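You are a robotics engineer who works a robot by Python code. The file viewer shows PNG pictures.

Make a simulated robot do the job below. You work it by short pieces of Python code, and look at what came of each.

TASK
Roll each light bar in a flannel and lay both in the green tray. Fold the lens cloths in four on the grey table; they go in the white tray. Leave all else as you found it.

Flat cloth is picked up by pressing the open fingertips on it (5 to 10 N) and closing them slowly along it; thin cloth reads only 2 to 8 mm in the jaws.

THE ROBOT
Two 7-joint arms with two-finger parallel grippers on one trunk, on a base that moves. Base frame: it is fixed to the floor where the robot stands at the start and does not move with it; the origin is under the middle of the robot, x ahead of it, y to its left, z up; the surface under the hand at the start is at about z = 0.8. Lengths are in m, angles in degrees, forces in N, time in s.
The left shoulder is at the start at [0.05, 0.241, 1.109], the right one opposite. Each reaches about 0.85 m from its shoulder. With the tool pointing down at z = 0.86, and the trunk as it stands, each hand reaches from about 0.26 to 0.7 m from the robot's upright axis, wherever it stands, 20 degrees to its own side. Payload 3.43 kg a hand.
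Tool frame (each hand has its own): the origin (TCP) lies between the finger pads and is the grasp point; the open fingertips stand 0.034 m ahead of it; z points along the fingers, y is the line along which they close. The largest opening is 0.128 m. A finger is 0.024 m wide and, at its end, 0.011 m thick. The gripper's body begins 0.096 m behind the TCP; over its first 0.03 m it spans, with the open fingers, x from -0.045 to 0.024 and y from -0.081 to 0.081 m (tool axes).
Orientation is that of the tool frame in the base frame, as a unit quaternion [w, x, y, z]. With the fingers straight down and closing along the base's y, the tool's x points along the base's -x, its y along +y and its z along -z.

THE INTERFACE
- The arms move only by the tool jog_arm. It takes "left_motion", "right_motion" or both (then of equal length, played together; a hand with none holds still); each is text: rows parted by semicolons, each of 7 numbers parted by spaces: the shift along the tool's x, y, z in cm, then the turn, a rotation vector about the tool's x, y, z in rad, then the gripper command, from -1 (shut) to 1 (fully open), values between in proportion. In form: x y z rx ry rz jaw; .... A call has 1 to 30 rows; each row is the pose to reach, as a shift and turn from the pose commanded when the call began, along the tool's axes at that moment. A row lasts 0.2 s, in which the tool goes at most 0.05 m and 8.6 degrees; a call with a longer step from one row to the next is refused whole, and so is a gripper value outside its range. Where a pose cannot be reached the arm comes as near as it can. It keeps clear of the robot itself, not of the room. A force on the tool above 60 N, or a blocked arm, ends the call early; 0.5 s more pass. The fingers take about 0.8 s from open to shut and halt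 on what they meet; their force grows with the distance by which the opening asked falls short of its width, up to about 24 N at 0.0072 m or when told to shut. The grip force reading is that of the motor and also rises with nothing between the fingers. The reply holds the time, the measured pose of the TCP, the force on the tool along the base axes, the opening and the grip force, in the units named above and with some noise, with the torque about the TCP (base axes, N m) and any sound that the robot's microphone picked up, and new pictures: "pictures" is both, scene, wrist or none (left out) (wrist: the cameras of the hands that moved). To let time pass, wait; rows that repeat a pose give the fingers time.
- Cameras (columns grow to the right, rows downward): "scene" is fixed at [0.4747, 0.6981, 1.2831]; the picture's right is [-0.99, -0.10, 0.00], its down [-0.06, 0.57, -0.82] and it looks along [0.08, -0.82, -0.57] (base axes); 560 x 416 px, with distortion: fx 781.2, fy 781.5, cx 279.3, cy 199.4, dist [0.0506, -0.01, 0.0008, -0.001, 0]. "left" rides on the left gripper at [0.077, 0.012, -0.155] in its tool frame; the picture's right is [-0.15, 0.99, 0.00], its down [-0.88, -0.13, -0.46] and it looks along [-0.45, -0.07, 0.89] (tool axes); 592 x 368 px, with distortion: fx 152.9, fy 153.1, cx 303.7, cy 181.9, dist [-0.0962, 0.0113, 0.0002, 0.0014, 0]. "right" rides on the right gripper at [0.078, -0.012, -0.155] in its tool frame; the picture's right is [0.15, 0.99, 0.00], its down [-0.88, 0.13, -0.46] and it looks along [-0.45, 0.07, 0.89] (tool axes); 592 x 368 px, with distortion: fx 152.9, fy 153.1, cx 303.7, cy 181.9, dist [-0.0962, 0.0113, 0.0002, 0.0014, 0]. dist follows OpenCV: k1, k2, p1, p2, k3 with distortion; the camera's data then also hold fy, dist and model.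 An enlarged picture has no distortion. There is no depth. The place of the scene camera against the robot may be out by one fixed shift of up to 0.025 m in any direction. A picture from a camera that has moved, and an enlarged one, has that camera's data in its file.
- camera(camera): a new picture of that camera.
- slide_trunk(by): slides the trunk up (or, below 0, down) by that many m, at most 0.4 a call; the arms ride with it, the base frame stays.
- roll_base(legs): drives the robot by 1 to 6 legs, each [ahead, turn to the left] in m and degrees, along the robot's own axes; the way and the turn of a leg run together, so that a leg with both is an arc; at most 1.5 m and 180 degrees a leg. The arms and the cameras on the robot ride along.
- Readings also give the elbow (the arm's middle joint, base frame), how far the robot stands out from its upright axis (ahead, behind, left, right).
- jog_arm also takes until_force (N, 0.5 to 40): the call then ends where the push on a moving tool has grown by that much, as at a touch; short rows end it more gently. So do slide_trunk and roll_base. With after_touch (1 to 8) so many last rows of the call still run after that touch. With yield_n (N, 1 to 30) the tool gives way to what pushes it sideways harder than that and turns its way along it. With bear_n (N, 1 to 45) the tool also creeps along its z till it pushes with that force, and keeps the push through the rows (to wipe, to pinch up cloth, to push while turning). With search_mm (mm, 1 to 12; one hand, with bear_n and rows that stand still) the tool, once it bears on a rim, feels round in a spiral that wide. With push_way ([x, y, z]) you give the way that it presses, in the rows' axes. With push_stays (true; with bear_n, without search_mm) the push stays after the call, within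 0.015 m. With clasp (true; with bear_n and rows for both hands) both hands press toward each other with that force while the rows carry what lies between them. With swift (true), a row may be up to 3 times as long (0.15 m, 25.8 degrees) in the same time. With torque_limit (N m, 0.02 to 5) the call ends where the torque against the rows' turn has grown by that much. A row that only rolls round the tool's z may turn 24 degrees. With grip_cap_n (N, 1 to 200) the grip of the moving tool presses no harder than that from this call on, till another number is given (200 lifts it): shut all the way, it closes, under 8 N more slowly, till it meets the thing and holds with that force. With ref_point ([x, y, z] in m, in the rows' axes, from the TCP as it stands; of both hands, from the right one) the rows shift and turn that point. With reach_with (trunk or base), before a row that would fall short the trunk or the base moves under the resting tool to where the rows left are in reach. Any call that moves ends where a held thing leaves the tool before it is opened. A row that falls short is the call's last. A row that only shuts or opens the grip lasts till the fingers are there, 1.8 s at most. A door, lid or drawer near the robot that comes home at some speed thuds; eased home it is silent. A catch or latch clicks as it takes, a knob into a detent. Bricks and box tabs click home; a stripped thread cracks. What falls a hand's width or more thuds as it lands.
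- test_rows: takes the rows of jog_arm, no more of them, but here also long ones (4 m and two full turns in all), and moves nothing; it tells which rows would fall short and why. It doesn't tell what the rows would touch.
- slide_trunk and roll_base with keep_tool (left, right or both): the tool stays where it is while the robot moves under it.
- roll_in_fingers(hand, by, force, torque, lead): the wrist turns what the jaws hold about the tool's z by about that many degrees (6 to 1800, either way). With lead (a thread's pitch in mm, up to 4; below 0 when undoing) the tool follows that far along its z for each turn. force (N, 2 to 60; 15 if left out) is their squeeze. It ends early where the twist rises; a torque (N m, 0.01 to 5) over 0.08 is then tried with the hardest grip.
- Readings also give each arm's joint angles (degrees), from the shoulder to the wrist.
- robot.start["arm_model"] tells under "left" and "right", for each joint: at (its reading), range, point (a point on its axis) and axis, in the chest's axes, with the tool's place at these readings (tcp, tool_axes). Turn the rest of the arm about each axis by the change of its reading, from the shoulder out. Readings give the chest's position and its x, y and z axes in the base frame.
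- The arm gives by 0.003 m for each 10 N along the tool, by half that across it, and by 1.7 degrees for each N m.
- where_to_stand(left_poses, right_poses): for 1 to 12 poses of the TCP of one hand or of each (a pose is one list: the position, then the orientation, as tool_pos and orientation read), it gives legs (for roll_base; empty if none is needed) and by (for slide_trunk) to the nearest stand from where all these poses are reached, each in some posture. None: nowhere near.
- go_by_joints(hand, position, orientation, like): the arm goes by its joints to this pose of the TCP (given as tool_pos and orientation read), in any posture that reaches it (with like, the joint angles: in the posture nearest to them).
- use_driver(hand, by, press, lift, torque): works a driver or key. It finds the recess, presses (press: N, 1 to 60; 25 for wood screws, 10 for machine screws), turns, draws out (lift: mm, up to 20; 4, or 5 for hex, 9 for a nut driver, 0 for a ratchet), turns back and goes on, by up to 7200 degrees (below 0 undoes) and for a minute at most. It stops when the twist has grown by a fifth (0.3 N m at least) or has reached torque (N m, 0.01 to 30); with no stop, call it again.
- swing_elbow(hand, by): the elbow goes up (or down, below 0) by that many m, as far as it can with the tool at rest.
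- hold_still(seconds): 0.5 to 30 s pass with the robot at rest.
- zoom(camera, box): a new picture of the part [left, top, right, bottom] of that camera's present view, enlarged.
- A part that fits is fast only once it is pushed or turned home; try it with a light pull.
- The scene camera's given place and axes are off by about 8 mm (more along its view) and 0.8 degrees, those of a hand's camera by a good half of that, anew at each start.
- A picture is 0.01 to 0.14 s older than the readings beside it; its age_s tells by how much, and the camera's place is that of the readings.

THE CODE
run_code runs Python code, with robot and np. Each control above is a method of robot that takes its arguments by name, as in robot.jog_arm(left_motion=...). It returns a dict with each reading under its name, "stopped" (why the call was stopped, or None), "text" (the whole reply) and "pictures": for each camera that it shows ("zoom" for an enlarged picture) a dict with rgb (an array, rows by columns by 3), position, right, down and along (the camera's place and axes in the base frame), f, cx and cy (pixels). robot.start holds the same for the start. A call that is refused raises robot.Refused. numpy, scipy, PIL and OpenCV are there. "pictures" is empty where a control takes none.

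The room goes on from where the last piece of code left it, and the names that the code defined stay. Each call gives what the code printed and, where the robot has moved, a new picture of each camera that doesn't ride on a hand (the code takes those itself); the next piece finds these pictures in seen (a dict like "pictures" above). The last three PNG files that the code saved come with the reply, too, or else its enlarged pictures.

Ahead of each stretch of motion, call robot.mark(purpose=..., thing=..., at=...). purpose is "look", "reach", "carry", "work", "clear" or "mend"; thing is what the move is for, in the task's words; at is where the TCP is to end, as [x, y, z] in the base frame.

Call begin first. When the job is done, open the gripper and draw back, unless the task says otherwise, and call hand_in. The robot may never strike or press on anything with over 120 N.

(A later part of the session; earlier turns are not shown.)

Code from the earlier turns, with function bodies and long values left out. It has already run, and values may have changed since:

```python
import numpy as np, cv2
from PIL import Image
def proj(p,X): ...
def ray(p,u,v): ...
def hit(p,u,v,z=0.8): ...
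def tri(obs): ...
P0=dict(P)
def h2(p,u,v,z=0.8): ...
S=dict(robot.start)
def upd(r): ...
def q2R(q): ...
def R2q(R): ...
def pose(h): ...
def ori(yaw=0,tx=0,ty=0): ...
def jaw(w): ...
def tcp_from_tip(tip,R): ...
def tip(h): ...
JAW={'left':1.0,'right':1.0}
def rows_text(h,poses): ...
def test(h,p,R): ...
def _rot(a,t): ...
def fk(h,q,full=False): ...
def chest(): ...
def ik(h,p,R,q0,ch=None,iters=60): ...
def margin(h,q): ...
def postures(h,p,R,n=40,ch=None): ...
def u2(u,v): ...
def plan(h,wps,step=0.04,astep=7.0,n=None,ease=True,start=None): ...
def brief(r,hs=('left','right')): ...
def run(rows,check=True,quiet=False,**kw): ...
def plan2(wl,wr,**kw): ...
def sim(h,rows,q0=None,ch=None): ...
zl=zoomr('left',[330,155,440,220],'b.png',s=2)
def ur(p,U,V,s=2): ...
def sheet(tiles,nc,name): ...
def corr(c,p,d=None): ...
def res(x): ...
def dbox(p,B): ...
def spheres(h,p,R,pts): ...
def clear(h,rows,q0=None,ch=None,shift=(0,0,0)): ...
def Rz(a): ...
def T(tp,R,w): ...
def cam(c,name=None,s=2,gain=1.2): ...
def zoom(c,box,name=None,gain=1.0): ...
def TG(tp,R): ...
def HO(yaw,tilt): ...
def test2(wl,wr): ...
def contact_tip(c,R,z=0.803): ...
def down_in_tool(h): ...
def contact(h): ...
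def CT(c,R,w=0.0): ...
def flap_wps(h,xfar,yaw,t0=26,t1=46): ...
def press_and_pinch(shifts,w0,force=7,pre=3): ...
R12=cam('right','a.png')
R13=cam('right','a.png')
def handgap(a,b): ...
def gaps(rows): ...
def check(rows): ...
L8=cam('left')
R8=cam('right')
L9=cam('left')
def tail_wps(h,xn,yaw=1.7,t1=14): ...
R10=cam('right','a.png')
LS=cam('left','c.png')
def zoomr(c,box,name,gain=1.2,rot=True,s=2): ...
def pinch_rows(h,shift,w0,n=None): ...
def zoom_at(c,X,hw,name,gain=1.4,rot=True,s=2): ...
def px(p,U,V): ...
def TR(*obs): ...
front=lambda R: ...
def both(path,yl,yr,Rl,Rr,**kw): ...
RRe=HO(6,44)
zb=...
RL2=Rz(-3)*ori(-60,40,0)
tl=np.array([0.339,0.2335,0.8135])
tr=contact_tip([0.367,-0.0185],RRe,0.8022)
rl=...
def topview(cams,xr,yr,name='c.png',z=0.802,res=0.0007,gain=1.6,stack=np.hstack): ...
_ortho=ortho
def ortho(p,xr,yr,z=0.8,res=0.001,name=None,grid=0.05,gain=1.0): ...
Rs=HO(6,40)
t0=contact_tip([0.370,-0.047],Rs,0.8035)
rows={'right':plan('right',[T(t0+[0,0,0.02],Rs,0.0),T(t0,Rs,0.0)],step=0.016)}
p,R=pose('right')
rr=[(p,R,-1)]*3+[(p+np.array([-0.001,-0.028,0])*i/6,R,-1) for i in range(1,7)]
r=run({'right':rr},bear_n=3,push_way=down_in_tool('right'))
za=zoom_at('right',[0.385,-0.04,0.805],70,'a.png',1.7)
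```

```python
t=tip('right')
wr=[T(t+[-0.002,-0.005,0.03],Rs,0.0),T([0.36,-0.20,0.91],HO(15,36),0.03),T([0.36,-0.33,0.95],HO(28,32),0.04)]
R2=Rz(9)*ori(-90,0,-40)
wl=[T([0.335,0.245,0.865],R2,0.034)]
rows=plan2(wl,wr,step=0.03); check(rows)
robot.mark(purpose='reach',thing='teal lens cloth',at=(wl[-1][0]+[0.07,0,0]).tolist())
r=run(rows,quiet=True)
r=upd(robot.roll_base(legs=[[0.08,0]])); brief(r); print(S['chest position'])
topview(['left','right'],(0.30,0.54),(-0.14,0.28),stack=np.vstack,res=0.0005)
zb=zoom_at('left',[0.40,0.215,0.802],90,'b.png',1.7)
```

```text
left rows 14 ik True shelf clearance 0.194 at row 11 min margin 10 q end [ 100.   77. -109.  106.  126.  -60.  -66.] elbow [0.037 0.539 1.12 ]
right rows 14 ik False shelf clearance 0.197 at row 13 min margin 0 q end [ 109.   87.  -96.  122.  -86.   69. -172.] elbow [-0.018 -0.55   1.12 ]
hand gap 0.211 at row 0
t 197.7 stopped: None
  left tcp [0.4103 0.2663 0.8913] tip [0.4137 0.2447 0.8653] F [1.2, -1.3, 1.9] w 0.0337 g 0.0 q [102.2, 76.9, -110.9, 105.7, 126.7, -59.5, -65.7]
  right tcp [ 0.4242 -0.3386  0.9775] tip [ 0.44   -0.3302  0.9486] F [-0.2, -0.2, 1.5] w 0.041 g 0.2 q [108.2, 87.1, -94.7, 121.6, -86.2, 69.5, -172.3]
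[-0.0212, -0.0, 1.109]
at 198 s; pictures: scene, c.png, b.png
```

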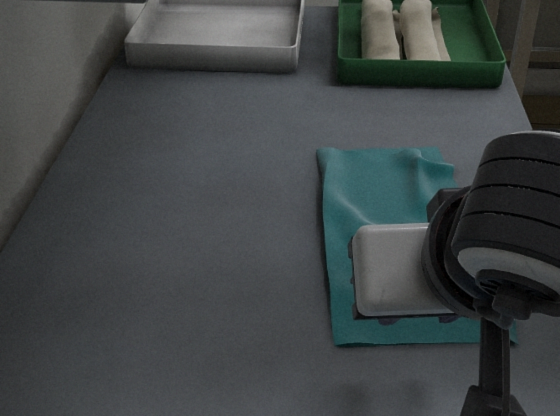

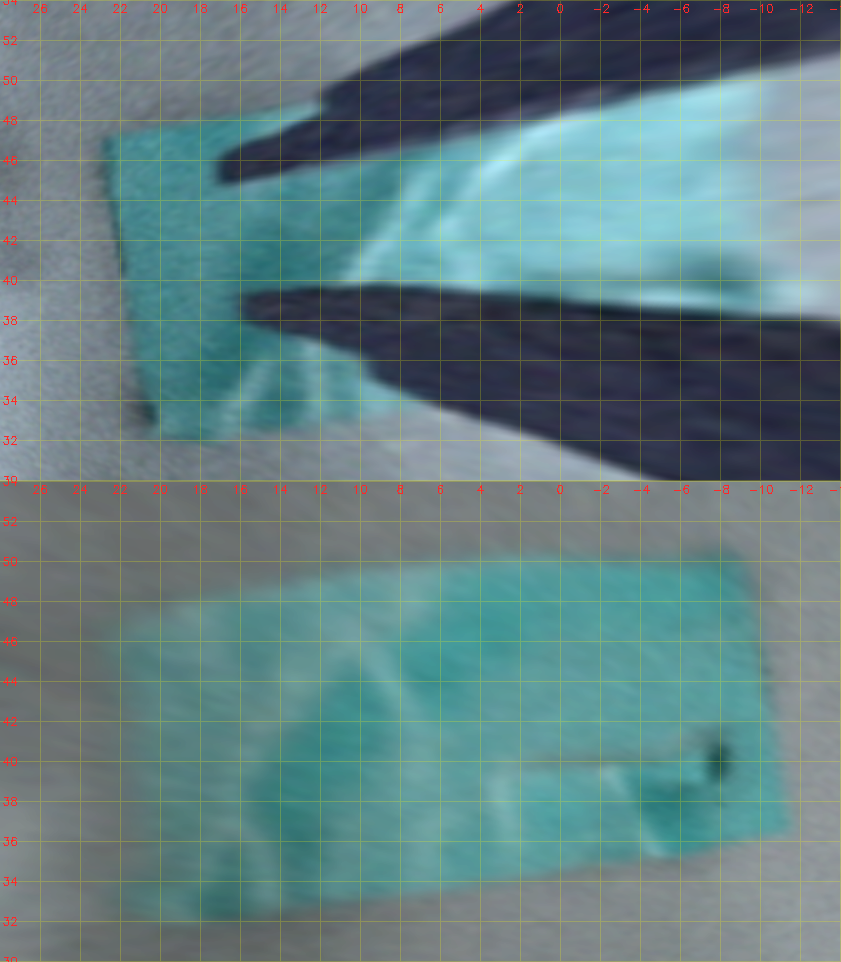

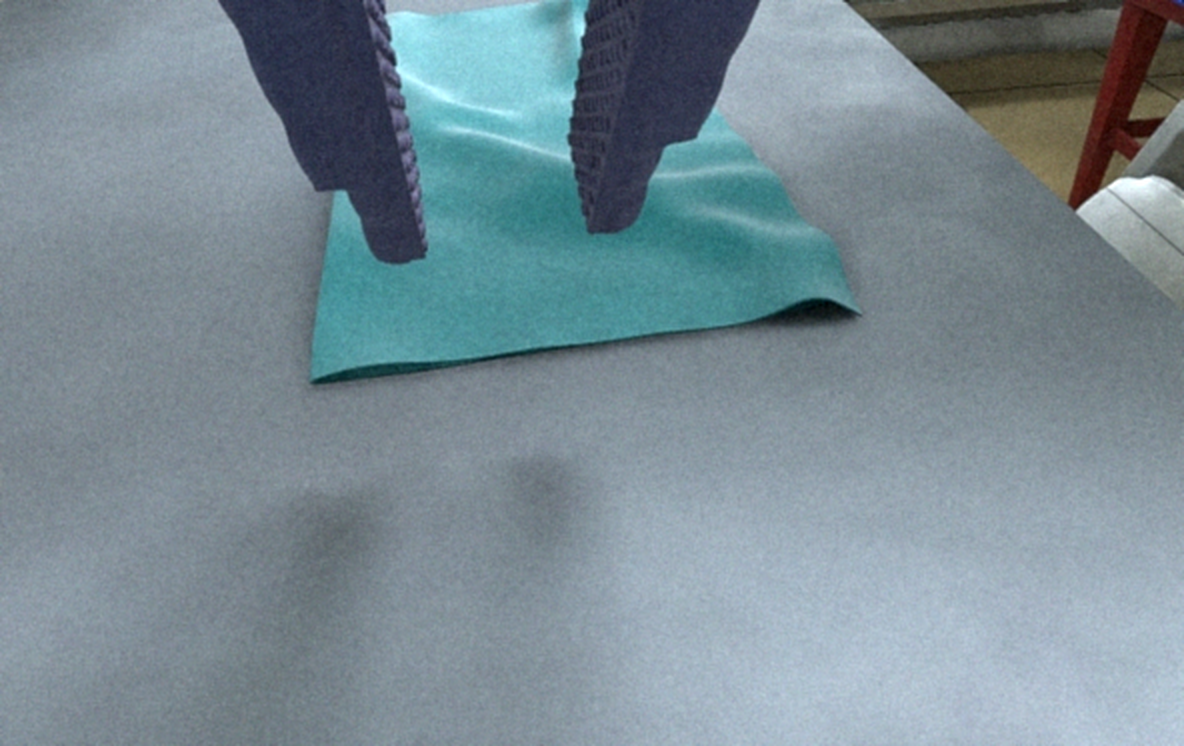

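```python
def fold2_wps(c0,c1,yaw0,yaw1,l0,l1,tilt1,zend=0.812,kR=0.93):
    """c0,c1: start and end (x,y) of the pinch point; returns waypoints for the fingertip centre"""
    c0=np.asarray(c0,float); c1=np.asarray(c1,float); m=(c0+c1)/2; u=(c1-c0)/2; Rr=np.linalg.norm(u); out=[]
    for a in (15,40,65,90,115,140,162,180):
        s=a/180; k=1-(1-kR)*np.sin(np.radians(a))**0.5 if a<180 else 1
        xy=m-u*np.cos(np.radians(a))*k; z=0.808+(zend-0.808)*s+Rr*k*np.sin(np.radians(a))*0.95
        R=Rz(yaw0+(yaw1-yaw0)*s)*ori(-90,tilt1*s,l0+(l1-l0)*min(1,s*1.08))
        out.append(TG([xy[0],xy[1],z],R))
    return out
R2=Rz(9.5)*ori(-90,0,-48)
t2=contact_tip([0.396,0.208],R2,0.8025); print(t2)
st=T(t2,R2,0)
q0=sim('left',plan('left',[st]))[-1][0]; print(q0)
for l1,ti in [(28,15),(25,20),(30,25),(20,10)]:
    w=fold2_wps(t2[:2],[0.431,-0.085],9.5,13,-48,l1,ti); rows=plan('left',w,start=st,step=0.025); clear('left',rows,q0); print(handgap(rows[-1],(*pose('right'),JAW['right'])))
```

```text
[0.3973 0.2001 0.8114]
[  91.3998   75.9199 -113.6927  108.6522  133.7237  -44.0087  -76.6682]
left rows 22 ik False shelf clearance 0.072 at row 13 min margin 0 q end [  85.  -23.  -97.   53.   75. -109.   -2.] elbow [0.305 0.102 1.081]
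0.034272208206844484
left rows 22 ik False shelf clearance 0.081 at row 12 min margin 0 q end [  85.  -23.  -98.   59.   71. -108.    0.] elbow [0.305 0.102 1.081]
0.039839680259822596
left rows 22 ik False shelf clearance 0.087 at row 12 min margin 0 q end [  70.  -23.  -83.   62.   42. -115.   -7.] elbow [0.291 0.102 1.016]
0.03424971861449809
left rows 22 ik False shelf clearance 0.067 at row 13 min margin 0 q end [  83.  -23.  -90.   51.   72. -107.   -6.] elbow [0.304 0.102 1.075]
0.05925786051816364
at 198 s; pictures: none, as the robot has not moved
```

```python
rows={'left':plan('left',[T(t2+[0.002,0.008,0.018],R2,0.034),T(t2,R2,0.034)],step=0.016)}
robot.mark(purpose='reach',thing='teal lens cloth',at=rows['left'][-1][0].tolist())
r=run(rows,quiet=True)
robot.mark(purpose='work',thing='teal lens cloth, second fold',at=rows['left'][-1][0].tolist())
r=press_and_pinch({'left':[0,0,0]},0.034,force=7,pre=4); print(contact('left'))
zb=zoom_at('left',tip('left'),80,'b.png',1.7)
```

```text
t 202.6 stopped: None
  left tcp [0.3934 0.225  0.8334] tip [0.3978 0.2    0.8108] F [0.3, -0.9, 6.9] w 0.0019 g 24.0 q [89.5, 76.2, -111.9, 108.6, 133.6, -43.9, -77.0]
  > left joints allow a turn about the tool's z of: [100.0, -260.0]
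[0.3965 0.2079 0.8018]
at 203 s; pictures: scene, b.png
```

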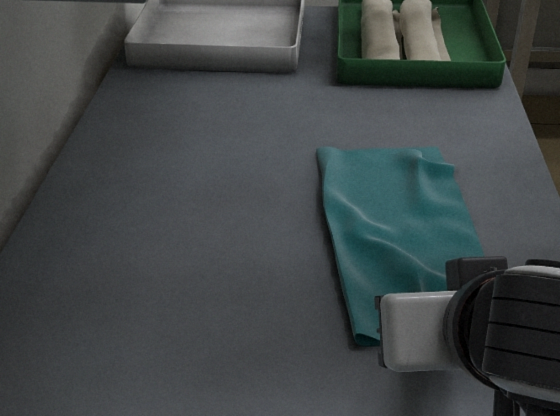

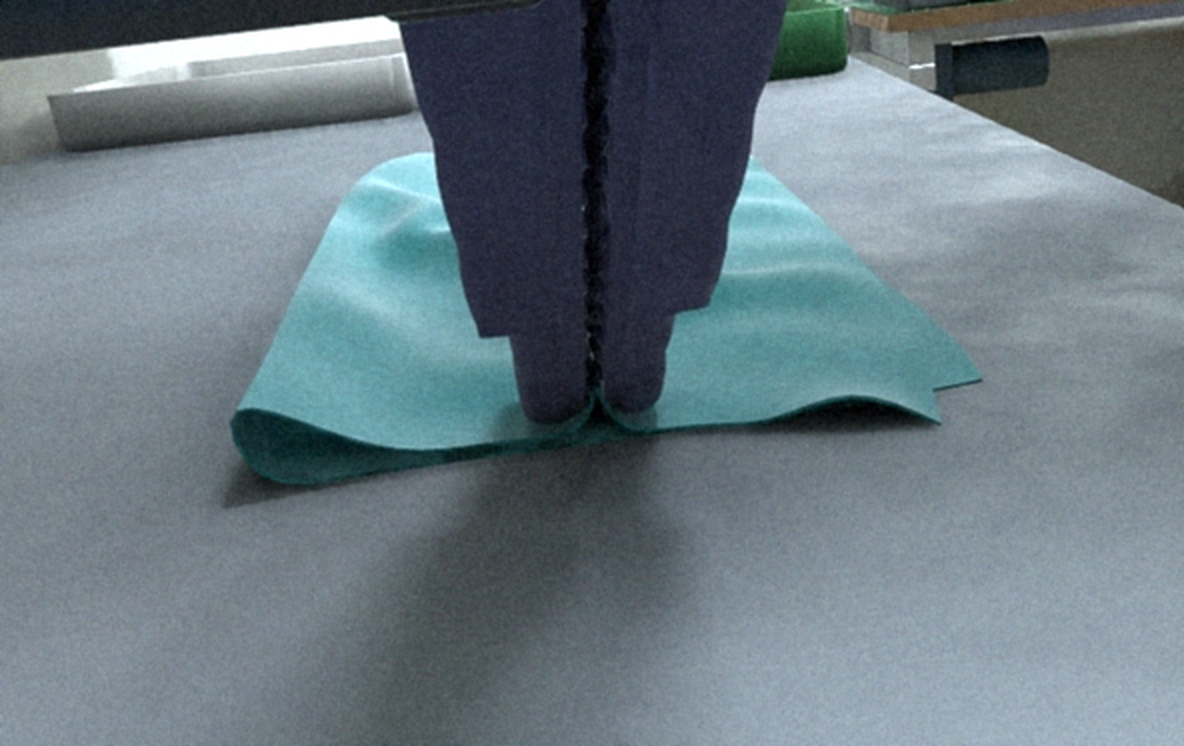

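```python
print('lowC',hit(zb,*px(zb,980,380),0.8005),'topD',hit(zb,*px(zb,940,423),0.802),'crease low',hit(zb,*px(zb,300,484),0.8005),'mid',hit(zb,*px(zb,600,441),0.8005))
p,R=pose('left')
robot.mark(purpose='mend',thing='teal lens cloth',at=p.tolist())
rl=[(p,R,jaw(w)) for w in(0.014,0.021,0.028,0.035,0.035)]
r=run({'left':rl},bear_n=4,push_way=down_in_tool('left'),quiet=True)
p,R=pose('left')
r=run({'left':[(p+[0,0,0.008],R,jaw(0.035)),(p+[0.001,-0.004,0.016],R,jaw(0.040))]})
zb=zoom_at('left',tip('left')+[0,0,-0.015],80,'b.png',1.7)
```

```text
lowC [0.3253 0.201  0.8005] topD [0.3373 0.2212 0.802 ] crease low [0.4483 0.2239 0.8005] mid [0.3955 0.2153 0.8005]
t 214.9 stopped: None
  left tcp [0.3941 0.2216 0.8494] tip [0.3983 0.1967 0.8267] F [0.7, -1.3, 0.5] w 0.0403 g 0.1 q [90.9, 76.6, -110.3, 109.9, 131.9, -45.6, -73.1]
  > left joints allow a turn about the tool's z of: [100.0, -250.0]
at 215 s; pictures: scene, b.png
```

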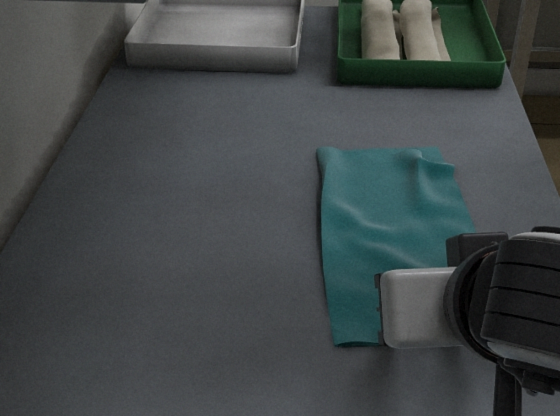

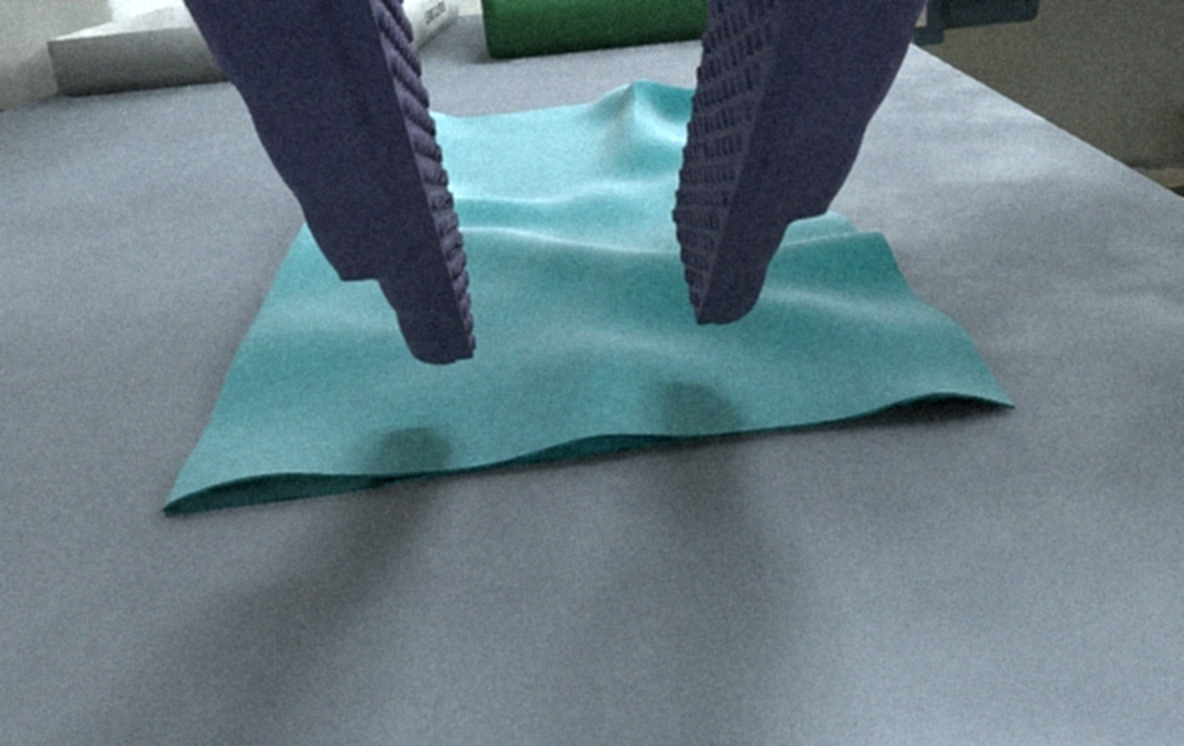

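```python
R2=Rz(9.5)*ori(-90,0,-42)
t2=contact_tip([0.398,0.198],R2,0.8025)
rows={'left':plan('left',[T(t2+[0,0,0.008],R2,0.046),T(t2,R2,0.046)],step=0.012)}
robot.mark(purpose='mend',thing='teal lens cloth, second fold',at=rows['left'][-1][0].tolist())
r=run(rows,quiet=True)
p,R=pose('left')
rl=[(p,R,jaw(w)) for w in(0.046,)*4+(0.042,0.038,0.034,0.030,0.026,0.026)]
r=run({'left':rl},bear_n=10,push_way=down_in_tool('left')); print(contact('left'))
zb=zoom_at('left',tip('left'),80,'b.png',1.7)
```

```text
t 218.3 stopped: None
  left tcp [0.3965 0.2108 0.835 ] tip [0.4004 0.1882 0.8099] F [0.8, -2.4, 9.1] w 0.0258 g 1.4 q [92.2, 73.1, -111.7, 111.4, 122.5, -44.2, -63.4]
  > left joints allow a turn about the tool's z of: [110.0, -250.0]
[0.399  0.1969 0.8018]
at 218 s; pictures: scene, b.png
```

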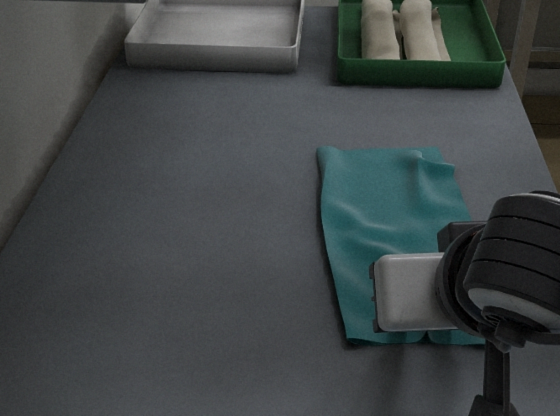

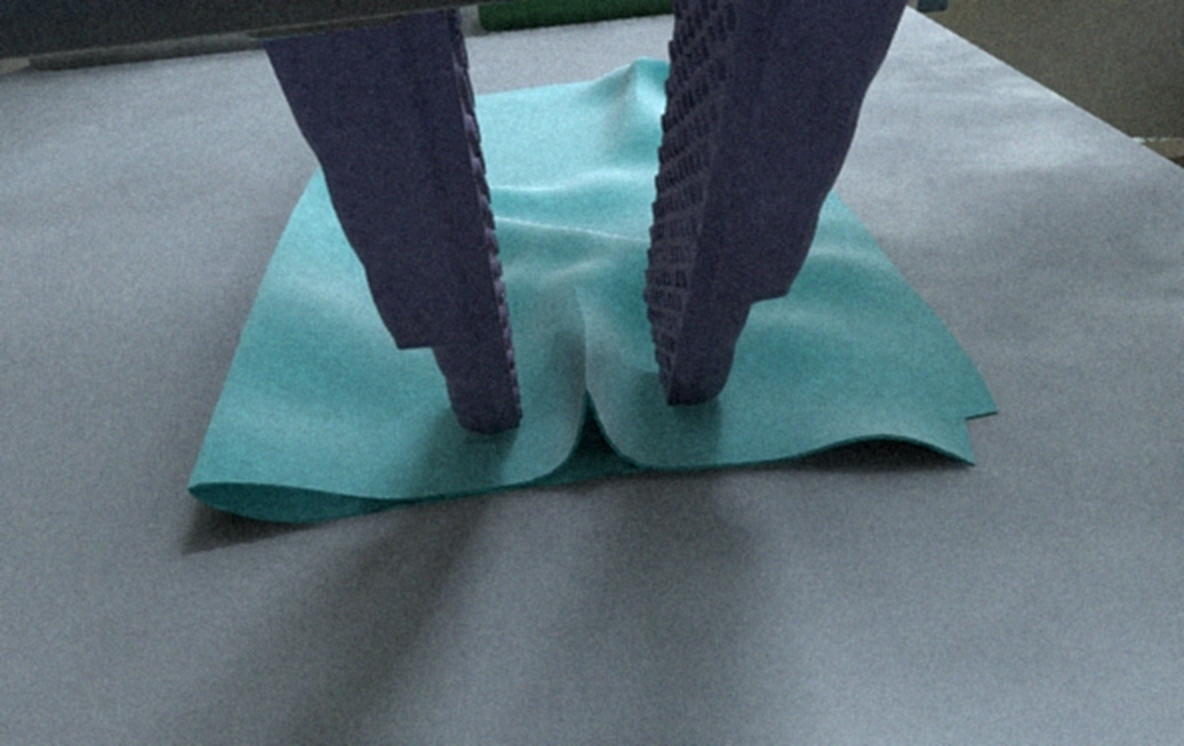

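```python
p,R=pose('left')
robot.mark(purpose='mend',thing='teal lens cloth',at=[0.41,0.33,0.835])
r=run({'left':[(p,R,jaw(w)) for w in(0.033,0.040,0.047,0.047)]},bear_n=4,push_way=down_in_tool('left'),quiet=True)
Rs2=Rz(9.5)*ori(-90,0,-34)
t3=contact_tip([0.402,0.176],Rs2,0.8025); t=tip('left')
r=run({'left':plan('left',[T(t+[0,-0.002,0.010],R,0.06),T(t3+[0,0,0.010],Rs2,0.07),T(t3,Rs2,0.07)],step=0.012)},quiet=True)
zb=zoom_at('left',tip('left')+[0,0.03,-0.01],110,'b.png',1.7)
ortho(cam('left'),(0.28,0.52),(0.14,0.40),z=0.8005,res=0.0004,name='c.png',grid=0.02,gain=1.6);
```

```text
at 222 s; pictures: scene, b.png, c.png
```

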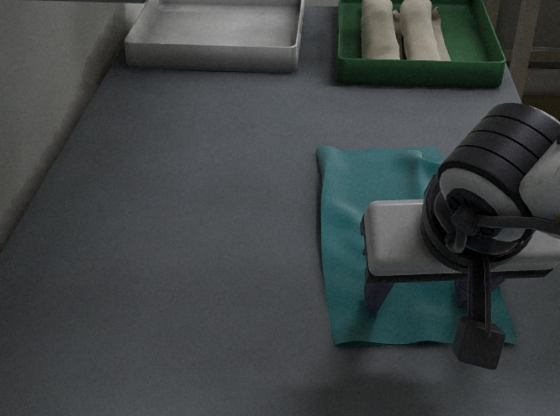

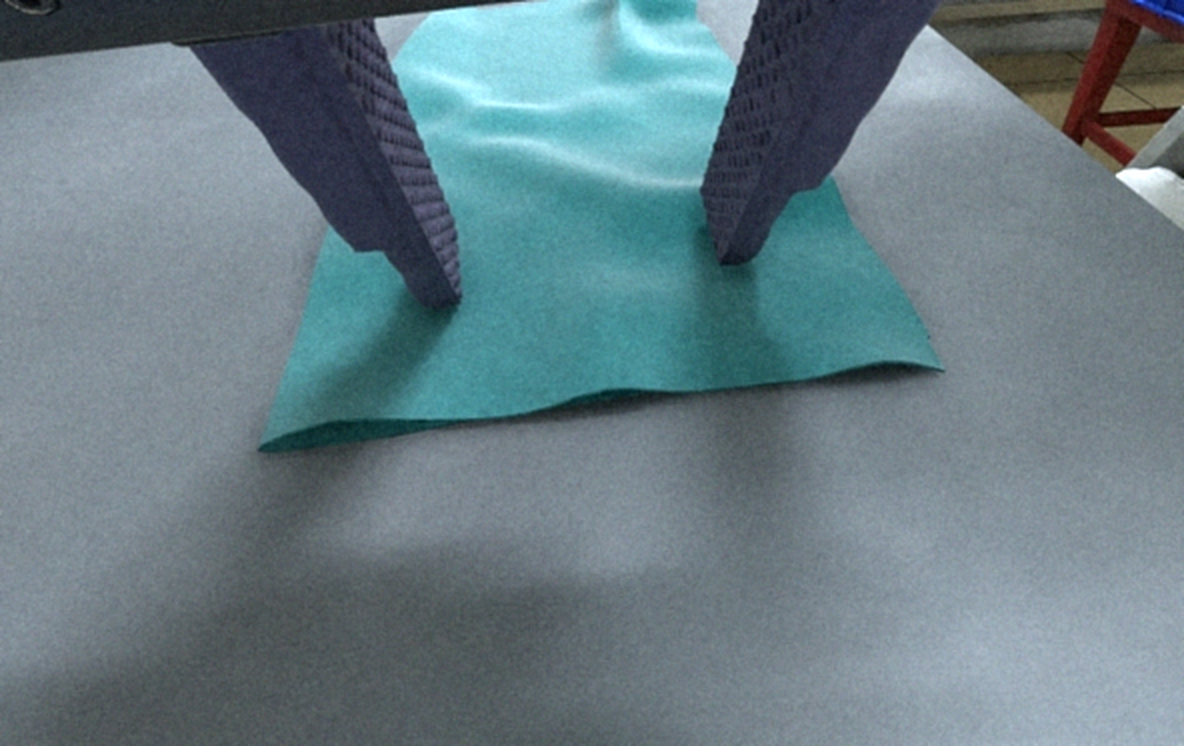

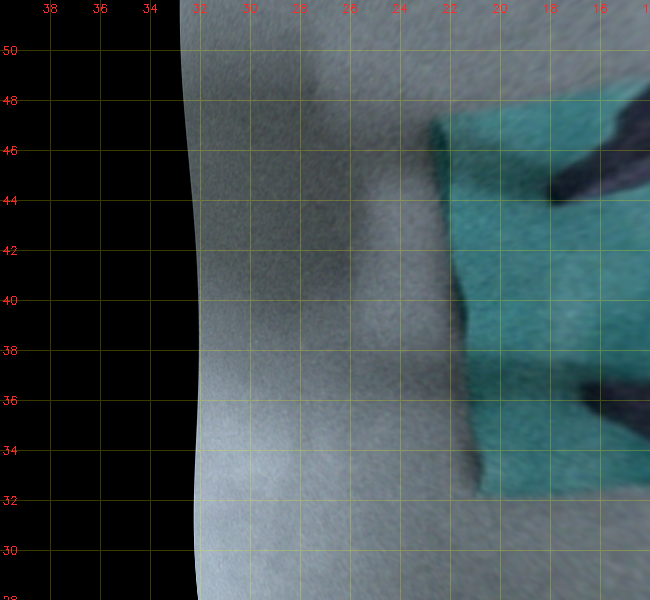

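```python
for nm,p in(('L8',L8),('L9',L9),('R10',R10),('R8',R8)):
    im=_ortho(p,(0.30,0.54),(0.32,0.37),z=0.7995,res=0.0005,grid=0).astype(float); b=im[...,2]-im[...,0]; out=[]
    for x in(0.32,0.36,0.40,0.44,0.48,0.52):
        rrow=int((0.54-x)/0.0005); v=b[rrow-5:rrow+5].mean(0); g=np.diff(cv2.GaussianBlur(v[None],(0,0),2)[0]); out.append(round(0.37-(np.argmin(g)+.5)*0.0005,4))
    print(nm,out)
```

```text
L8 [np.float64(0.3698), np.float64(0.3698), np.float64(0.3418), np.float64(0.3432), np.float64(0.3438), np.float64(0.3408)]
L9 [np.float64(0.3318), np.float64(0.3392), np.float64(0.3582), np.float64(0.3292), np.float64(0.3288), np.float64(0.3312)]
R10 [np.float64(0.3322), np.float64(0.3338), np.float64(0.3352), np.float64(0.3368), np.float64(0.3372), np.float64(0.3392)]
R8 [np.float64(0.3698), np.float64(0.3218), np.float64(0.3218), np.float64(0.3332), np.float64(0.3328), np.float64(0.3352)]
at 222 s; pictures: none, as the robot has not moved
```

```python
p,R=pose('left'); j=JAW['left']
Re=Rz(3.5)*ori(-90,0,-34); te=contact_tip([0.405,0.316],Re,contact('left')[2])
rl=[(p,R,j)]*3+plan('left',[(tcp_from_tip(te,Re),Re,j)],step=0.013)
robot.mark(purpose='work',thing='teal lens cloth',at=rl[-1][0].tolist())
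r=run({'left':rl},bear_n=5,push_way=down_in_tool('left')); print(contact('left'))
zb=zoom_at('left',tip('left')+[0,0.02,-0.01],110,'b.png',1.7)
topview(['scene','right'],(0.28,0.54),(-0.02,0.38),stack=np.vstack,res=0.0006)
```

```text
t 225.5 stopped: None
  left tcp [0.4036 0.3253 0.8365] tip [0.4049 0.3065 0.8082] F [1.9, -2.9, 4.7] w 0.0686 g 0.0 q [92.3, 77.4, -106.5, 97.9, 122.5, -64.7, -77.4]
  > left joints allow a turn about the tool's z of: [90.0, -250.0]
[0.4043 0.3165 0.8015]
at 226 s; pictures: scene, b.png, c.png
```

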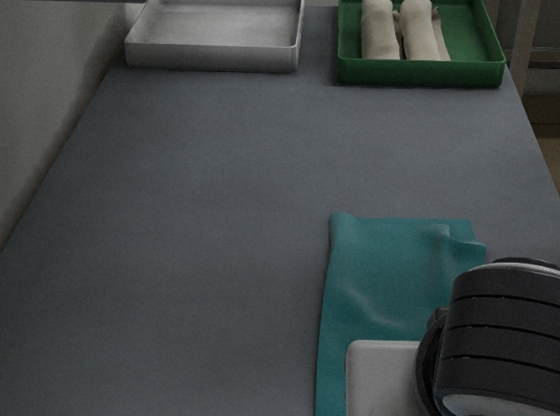

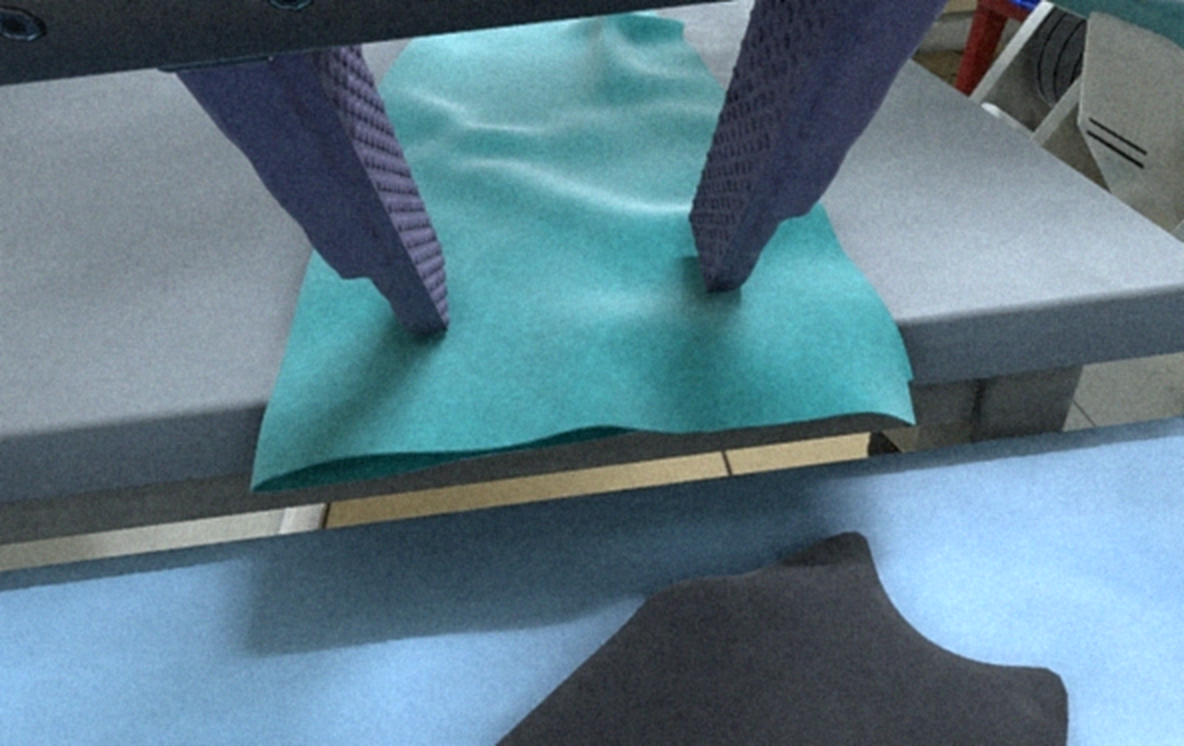

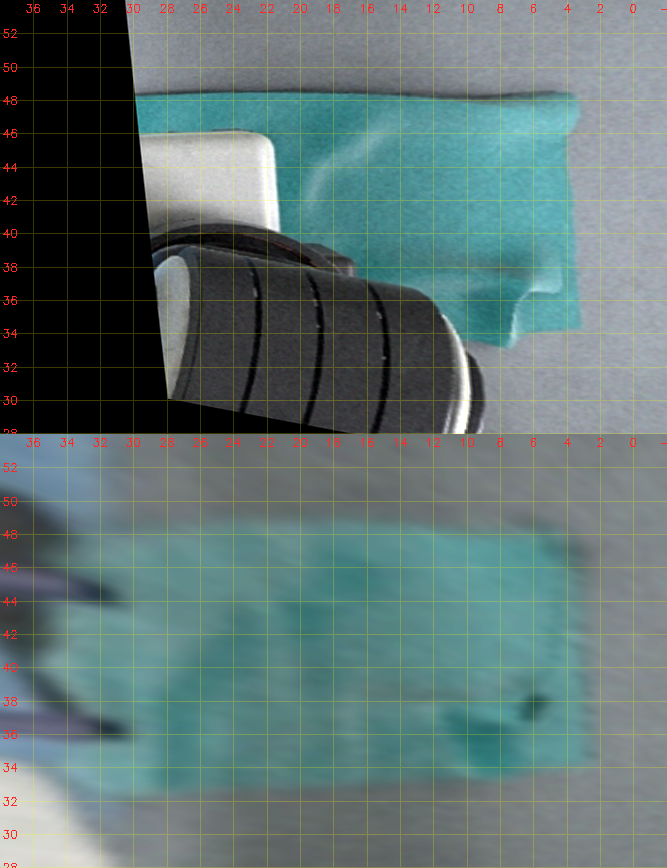

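```python
RG=Rz(3)*ori(0,0,-64)
t=tip('left')
wl=[T(t+[0,0.008,0.02],Re,0.06),T([0.402,0.365,0.85],Rz(3)*ori(-40,0,-52),0.045),T([0.398,0.385,0.815],RG,0.04)]
rows={'left':plan('left',wl,step=0.02)}; check(rows)
robot.mark(purpose='reach',thing='teal lens cloth',at=wl[-1][0].tolist())
r=run(rows)
if r: zc2=zoom_at('left',[0.40,0.345,0.80],85,'a.png',1.8)
```

```text
left rows 18 ik True shelf clearance 0.182 at row 1 min margin 0 q end [  74.   72. -106.   57.  164.  -89.  -32.] elbow [0.137 0.53  1.072]
hand gap 0.610 at row 0
t 229.6 stopped: None
  left tcp [0.3975 0.4149 0.8286] tip [0.3988 0.3843 0.8138] F [2.4, -1.9, 3.5] w 0.0396 g 0.1 q [73.7, 71.6, -105.1, 56.9, 163.7, -89.7, -31.2]
  > left joints allow a turn about the tool's z of: [140.0, -200.0]
at 230 s; pictures: scene, a.png
```

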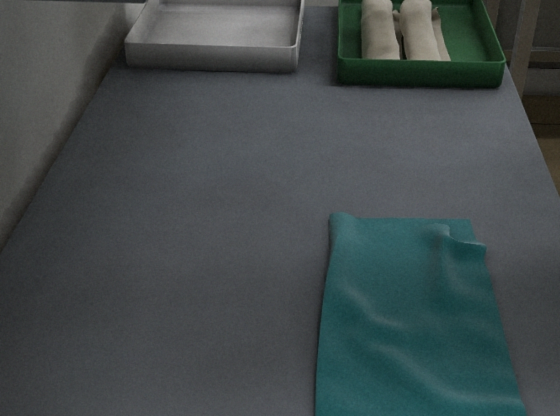

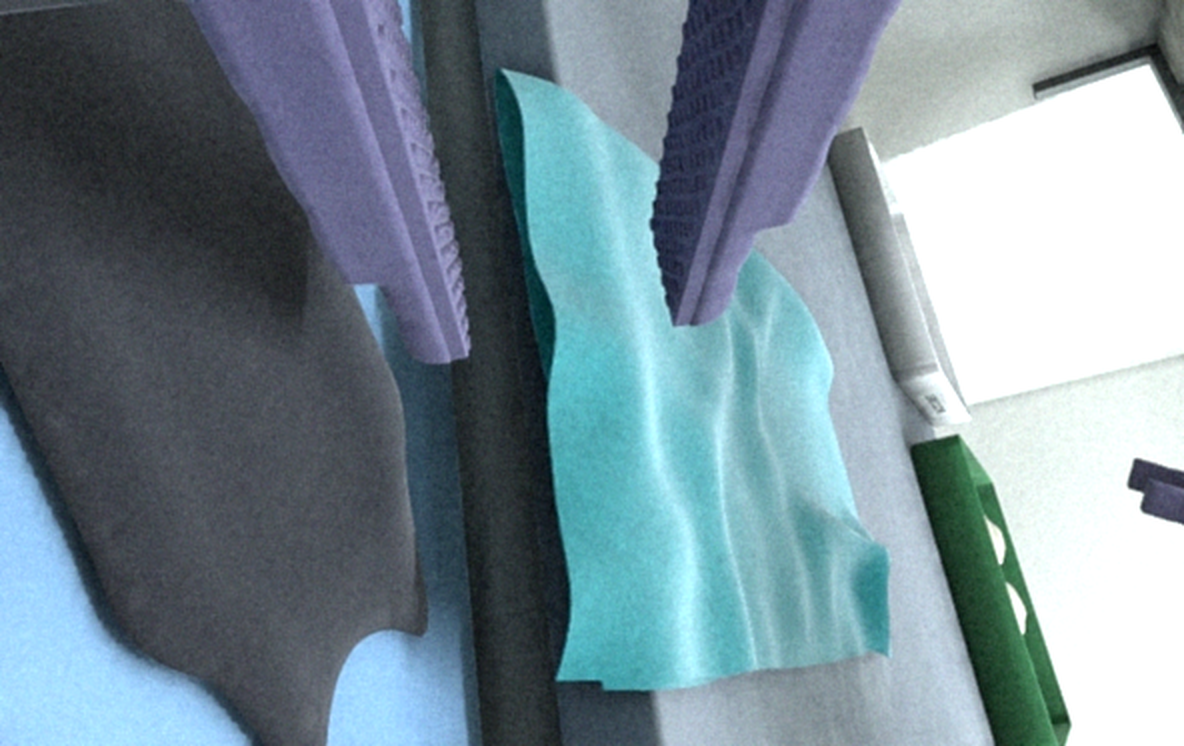

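```python
print('topD',TR((zb,914,424),(zc2,557,679)),'crease',TR((zb,251,490),(zc2,499,69)),'lowC',TR((zb,912,380),(zc2,603,689)),'mid',TR((zb,640,431),(zc2,549,372)))
print('table edge',hit(zb,*px(zb,1000,308),0.799),hit(zb,*px(zb,150,416),0.799),hit(zc2,*px(zc2,655,740),0.799),hit(zc2,*px(zc2,545,10),0.799))
```

```text
topD (array([0.3295, 0.3544, 0.7884]), np.float64(1.2)) crease (array([0.484 , 0.3542, 0.7893]), np.float64(0.8)) lowC (array([0.3269, 0.3462, 0.7945]), np.float64(0.7)) mid (array([0.3936, 0.3535, 0.7941]), np.float64(1.0))
table edge [0.2965 0.3285 0.799 ] [0.5119 0.3373 0.799 ] [0.3167 0.3336 0.799 ] [0.5114 0.3378 0.799 ]
at 230 s; pictures: none, as the robot has not moved
```

```python
RG=Rz(2.5)*ori(0,0,-62)
wl=[T([0.397,0.366,0.805],RG,0.04),T([0.396,0.3385,0.8015],RG,0.036)]
rows={'left':plan('left',wl,step=0.012)}
robot.mark(purpose='reach',thing='teal lens cloth',at=wl[-1][0].tolist())
r=run(rows)
if r:
    zc2=zoom_at('left',[0.39,0.345,0.80],70,'a.png',1.8)
```

```text
t 231.3 stopped: None
  left tcp [0.3944 0.3689 0.8174] tip [0.3959 0.3389 0.8015] F [0.5, -1.3, 2.0] w 0.0366 g 0.1 q [69.1, 74.7, -98.1, 70.6, 158.7, -78.7, -26.6]
  > left joints allow a turn about the tool's z of: [150.0, -200.0]
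at 231 s; pictures: scene, a.png
```

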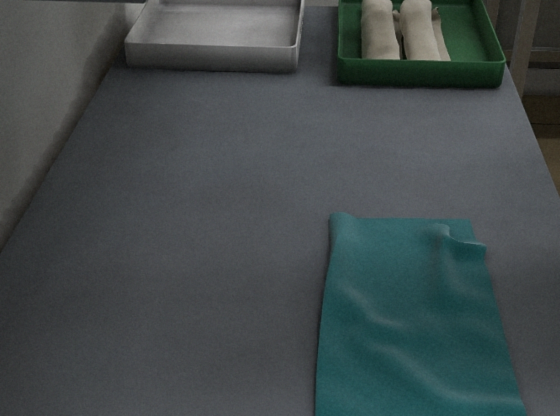

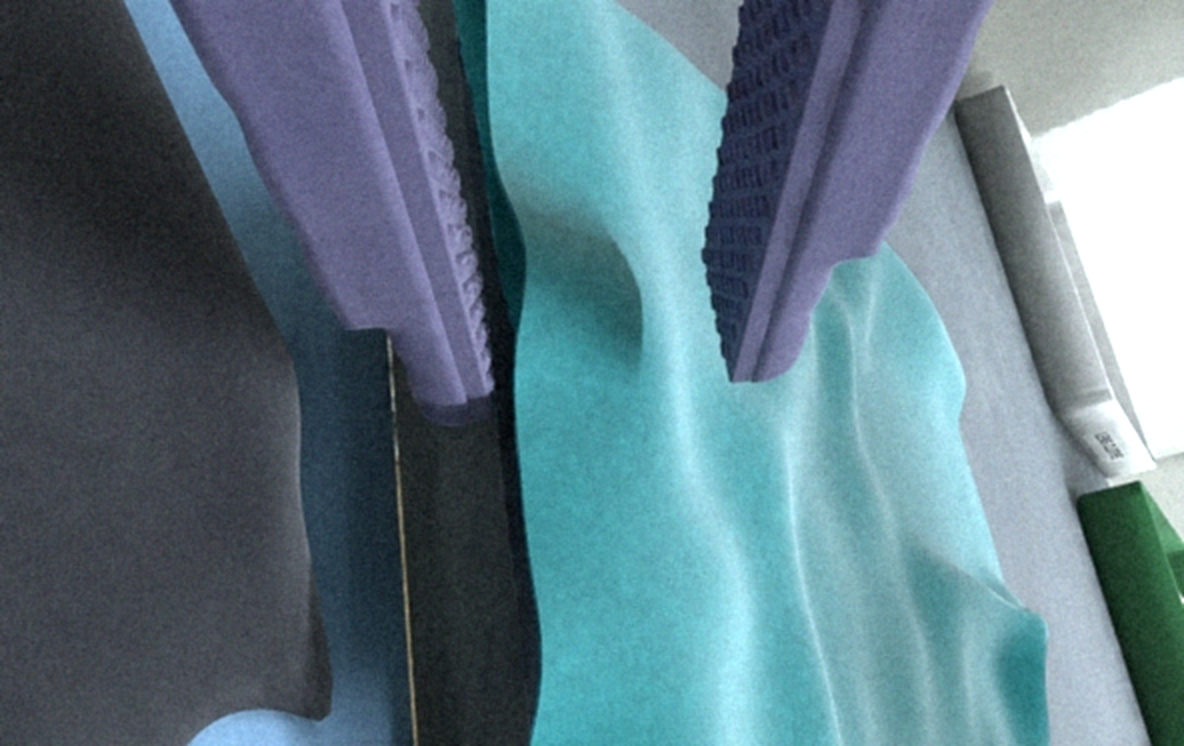

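```python
def arc_wps(t0,t1,Rf,kR=0.93):
    t0=np.asarray(t0,float); t1=np.asarray(t1,float); m=(t0+t1)/2; u=(t1-t0)[:2]/2; Rr=np.linalg.norm(u); out=[]
    for a in (12,38,65,90,115,140,162,180):
        s=a/180; sn=np.sin(np.radians(a)); k=1-(1-kR)*max(sn,0)**0.5
        xy=m[:2]-u*np.cos(np.radians(a))*k
        out.append(TG([xy[0],xy[1],t0[2]+(t1[2]-t0[2])*s+Rr*k*sn*0.95],Rf(s)))
    return out
t0=tip('left'); t1=np.array([0.402,0.058,0.815])
for l1 in(35,30,25,20):
    w=arc_wps(t0,t1,lambda s:Rz(2.5)*ori(0,0,-62+(l1+62)*min(1,s*1.05))); JAW['left']=-1; rows={'left':plan('left',w,step=0.022)}
    o=clear('left',rows['left'])
    if all(x[1] for x in o) and margin('left',o[-1][0])>2: break
print(l1); gaps(rows)
robot.mark(purpose='work',thing='teal lens cloth, second fold',at=w[-1][0].tolist())
r=run({'left':[(*pose('left'),-1.0)]})
r=run(rows)
if r: zc2=zoom_at('left',tip('left')+[0,0.03,0],110,'a.png',1.7); za=zoom_at('right',tip('left')+[0,0.03,0],45,'b.png',1.7)
```

```text
left rows 26 ik True shelf clearance 0.095 at row 20 min margin 7 q end [  96.   -9. -112.   73.   98. -105.   81.] elbow [0.332 0.177 1.135]
35
hand gap 0.146 at row 25
t 232.2 stopped: None
  left tcp [0.3946 0.3681 0.8196] tip [0.3961 0.338  0.8039] F [1.5, -0.6, 5.4] w 0.0028 g 23.9 q [69.0, 74.6, -98.0, 70.5, 159.0, -79.0, -26.7]
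  > left joints allow a turn about the tool's z of: [150.0, -200.0]
t 237.8 stopped: None
  left tcp [0.4025 0.0394 0.8375] tip [0.4015 0.0592 0.8099] F [-0.8, 1.7, 2.3] w 0.0023 g 24.1 q [96.7, -9.6, -114.4, 72.3, 99.3, -103.3, 80.5]
  > left joints allow a turn about the tool's z of: [250.0, -90.0]
at 238 s; pictures: scene, a.png, b.png
```

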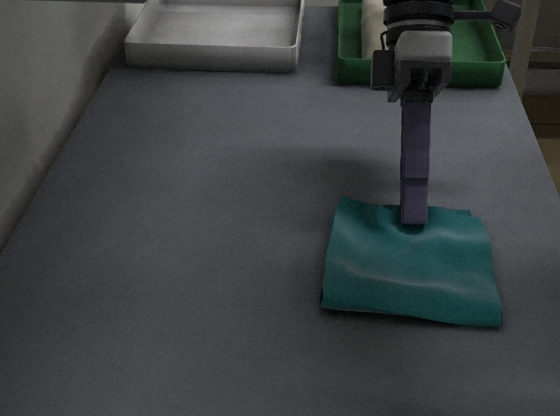

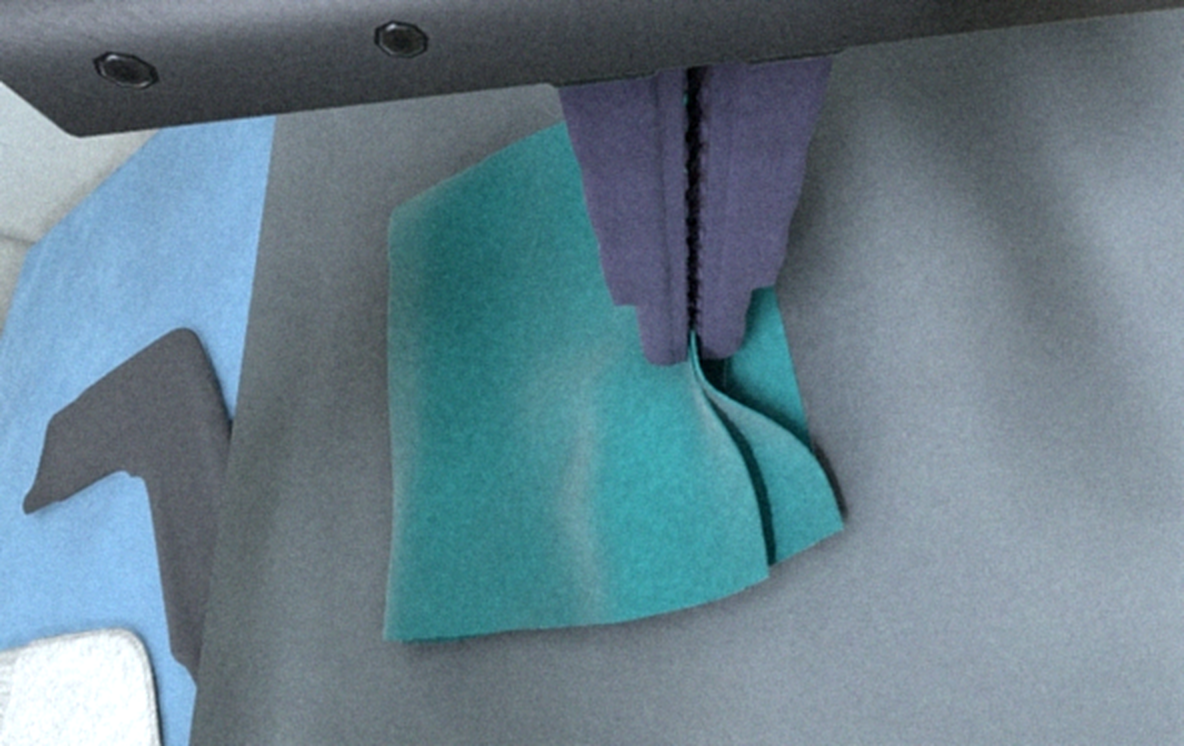

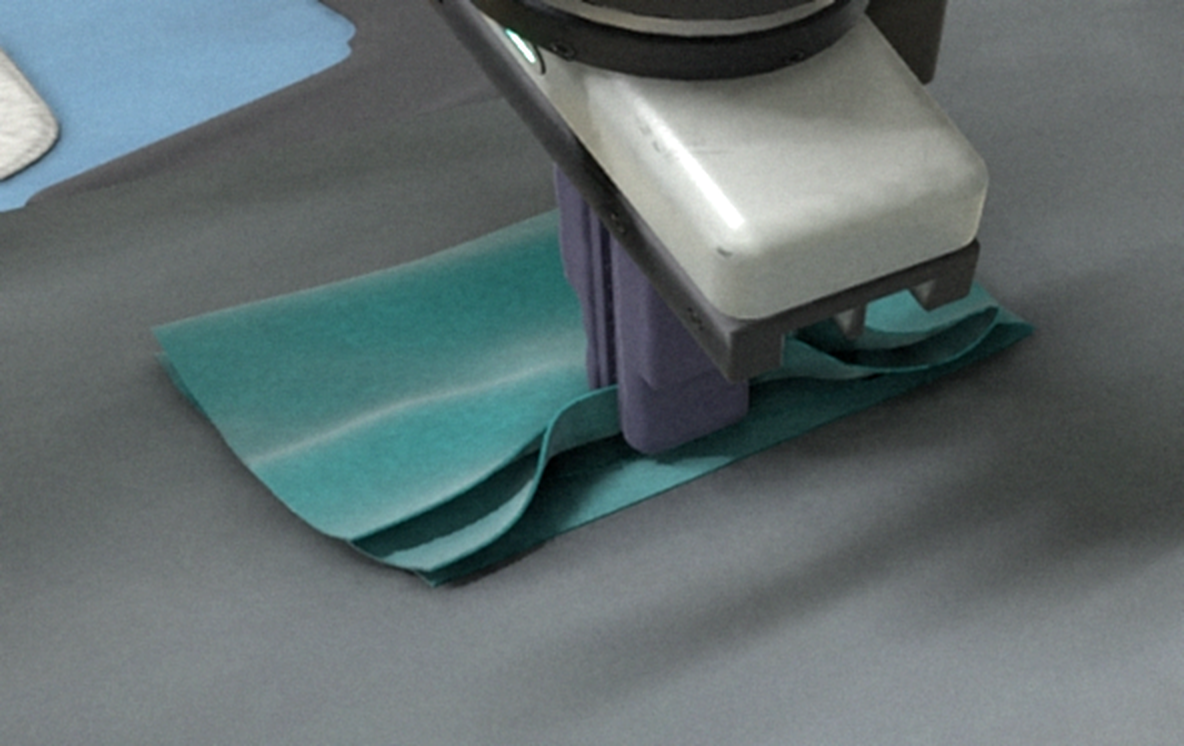

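```python
t=tip('left'); R=pose('left')[1]
rl=[T(t+[0,0,0.003],R,0.016),T(t+[0,-0.004,0.005],R,0.016),T(t+[0,-0.016,0.012],R,0.018),T(t+[0,-0.028,0.028],R,0.02)]
rl+=plan('left',[T([0.40,0.06,0.90],Rz(0)*ori(0,12,18),0.03),T([0.40,0.22,1.0],HO(-8,32),0.035),T([0.42,0.27,1.10],HO(-12,40),0.035)],start=rl[-1])
rows={'left':rl}; check(rows)
robot.mark(purpose='clear',thing='teal lens cloth',at=rl[-1][0].tolist())
r=run(rows)
zs_=zoom('scene',[300,170,530,345],'a.png',2.2)
topview(['scene','left'],(0.30,0.52),(0.0,0.24),res=0.0005)
```

```text
left rows 18 ik True shelf clearance 0.104 at row 3 min margin 7 q end [131.  75. -89. 128.  96. -86.  44.] elbow [0.105 0.535 1.176]
hand gap 0.114 at row 3
t 241.9 stopped: None
  left tcp [0.3987 0.2739 1.1255] tip [0.4201 0.2693 1.0995] F [-0.4, -1.4, 0.9] w 0.0338 g 0.1 q [128.4, 74.6, -86.4, 128.1, 96.0, -86.0, 43.8]
  > left joints allow a turn about the tool's z of: [210.0, -120.0]
at 242 s; pictures: scene, a.png, c.png
```

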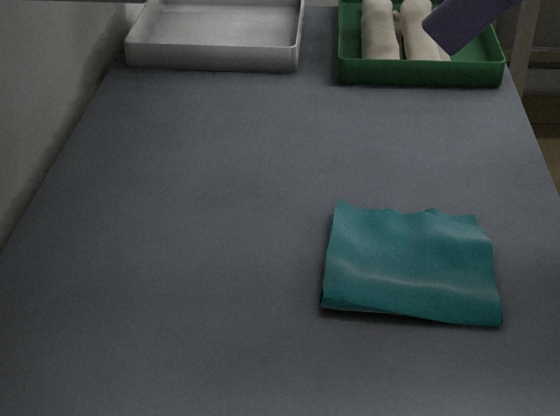

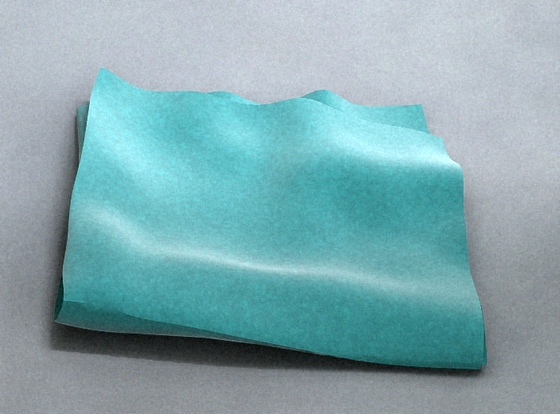

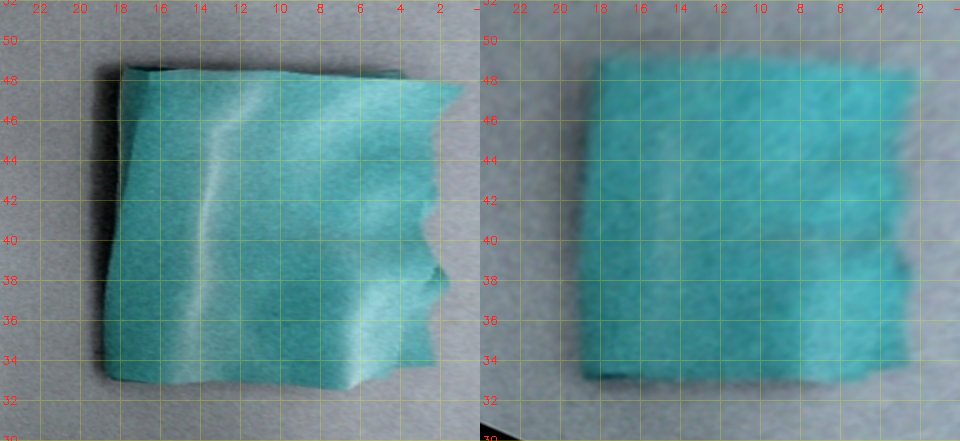

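```python
def tr2(*obs): X,e=tri([(p,*u2(u,v)) for p,u,v in obs]); return np.round(X,4),np.round(np.abs(e).max(),1)
sc=cam('scene')
print('near-left',tr2((R12,858,192),(R13,795,210),(sc,600,92)))
print('far-left',tr2((R12,1128,270),(R13,1015,272),(sc,250,86)))
print('far-right',tr2((R12,968,528),(R13,910,492)),hit(R12,*u2(968,528),0.838),hit(R13,*u2(910,492),0.838))
print('near-right',hit(corr('right',P0['right']),*u2(232,356),0.838))
print('shelf right end',hit(corr('left',zl),*ur(zl,1110,197),1.140),hit(LS,*u2(181,355),1.135))
zq=zoom_at('right',[0.66,-0.42,0.95],170,'a.png',1.3)
```

```text
near-left (array([ 0.5489, -0.2947,  0.8455]), np.float64(4.3))
far-left (array([ 0.7826, -0.2851,  0.8397]), np.float64(0.6))
far-right (array([ 0.7739, -0.5085,  0.8498]), np.float64(0.8)) [ 0.7993 -0.5169  0.838 ] [ 0.7923 -0.5181  0.838 ]
near-right [ 0.5624 -0.5284  0.838 ]
shelf right end [ 0.5711 -0.4537  1.14  ] [ 0.5783 -0.4883  1.135 ]
at 242 s; pictures: a.png
```

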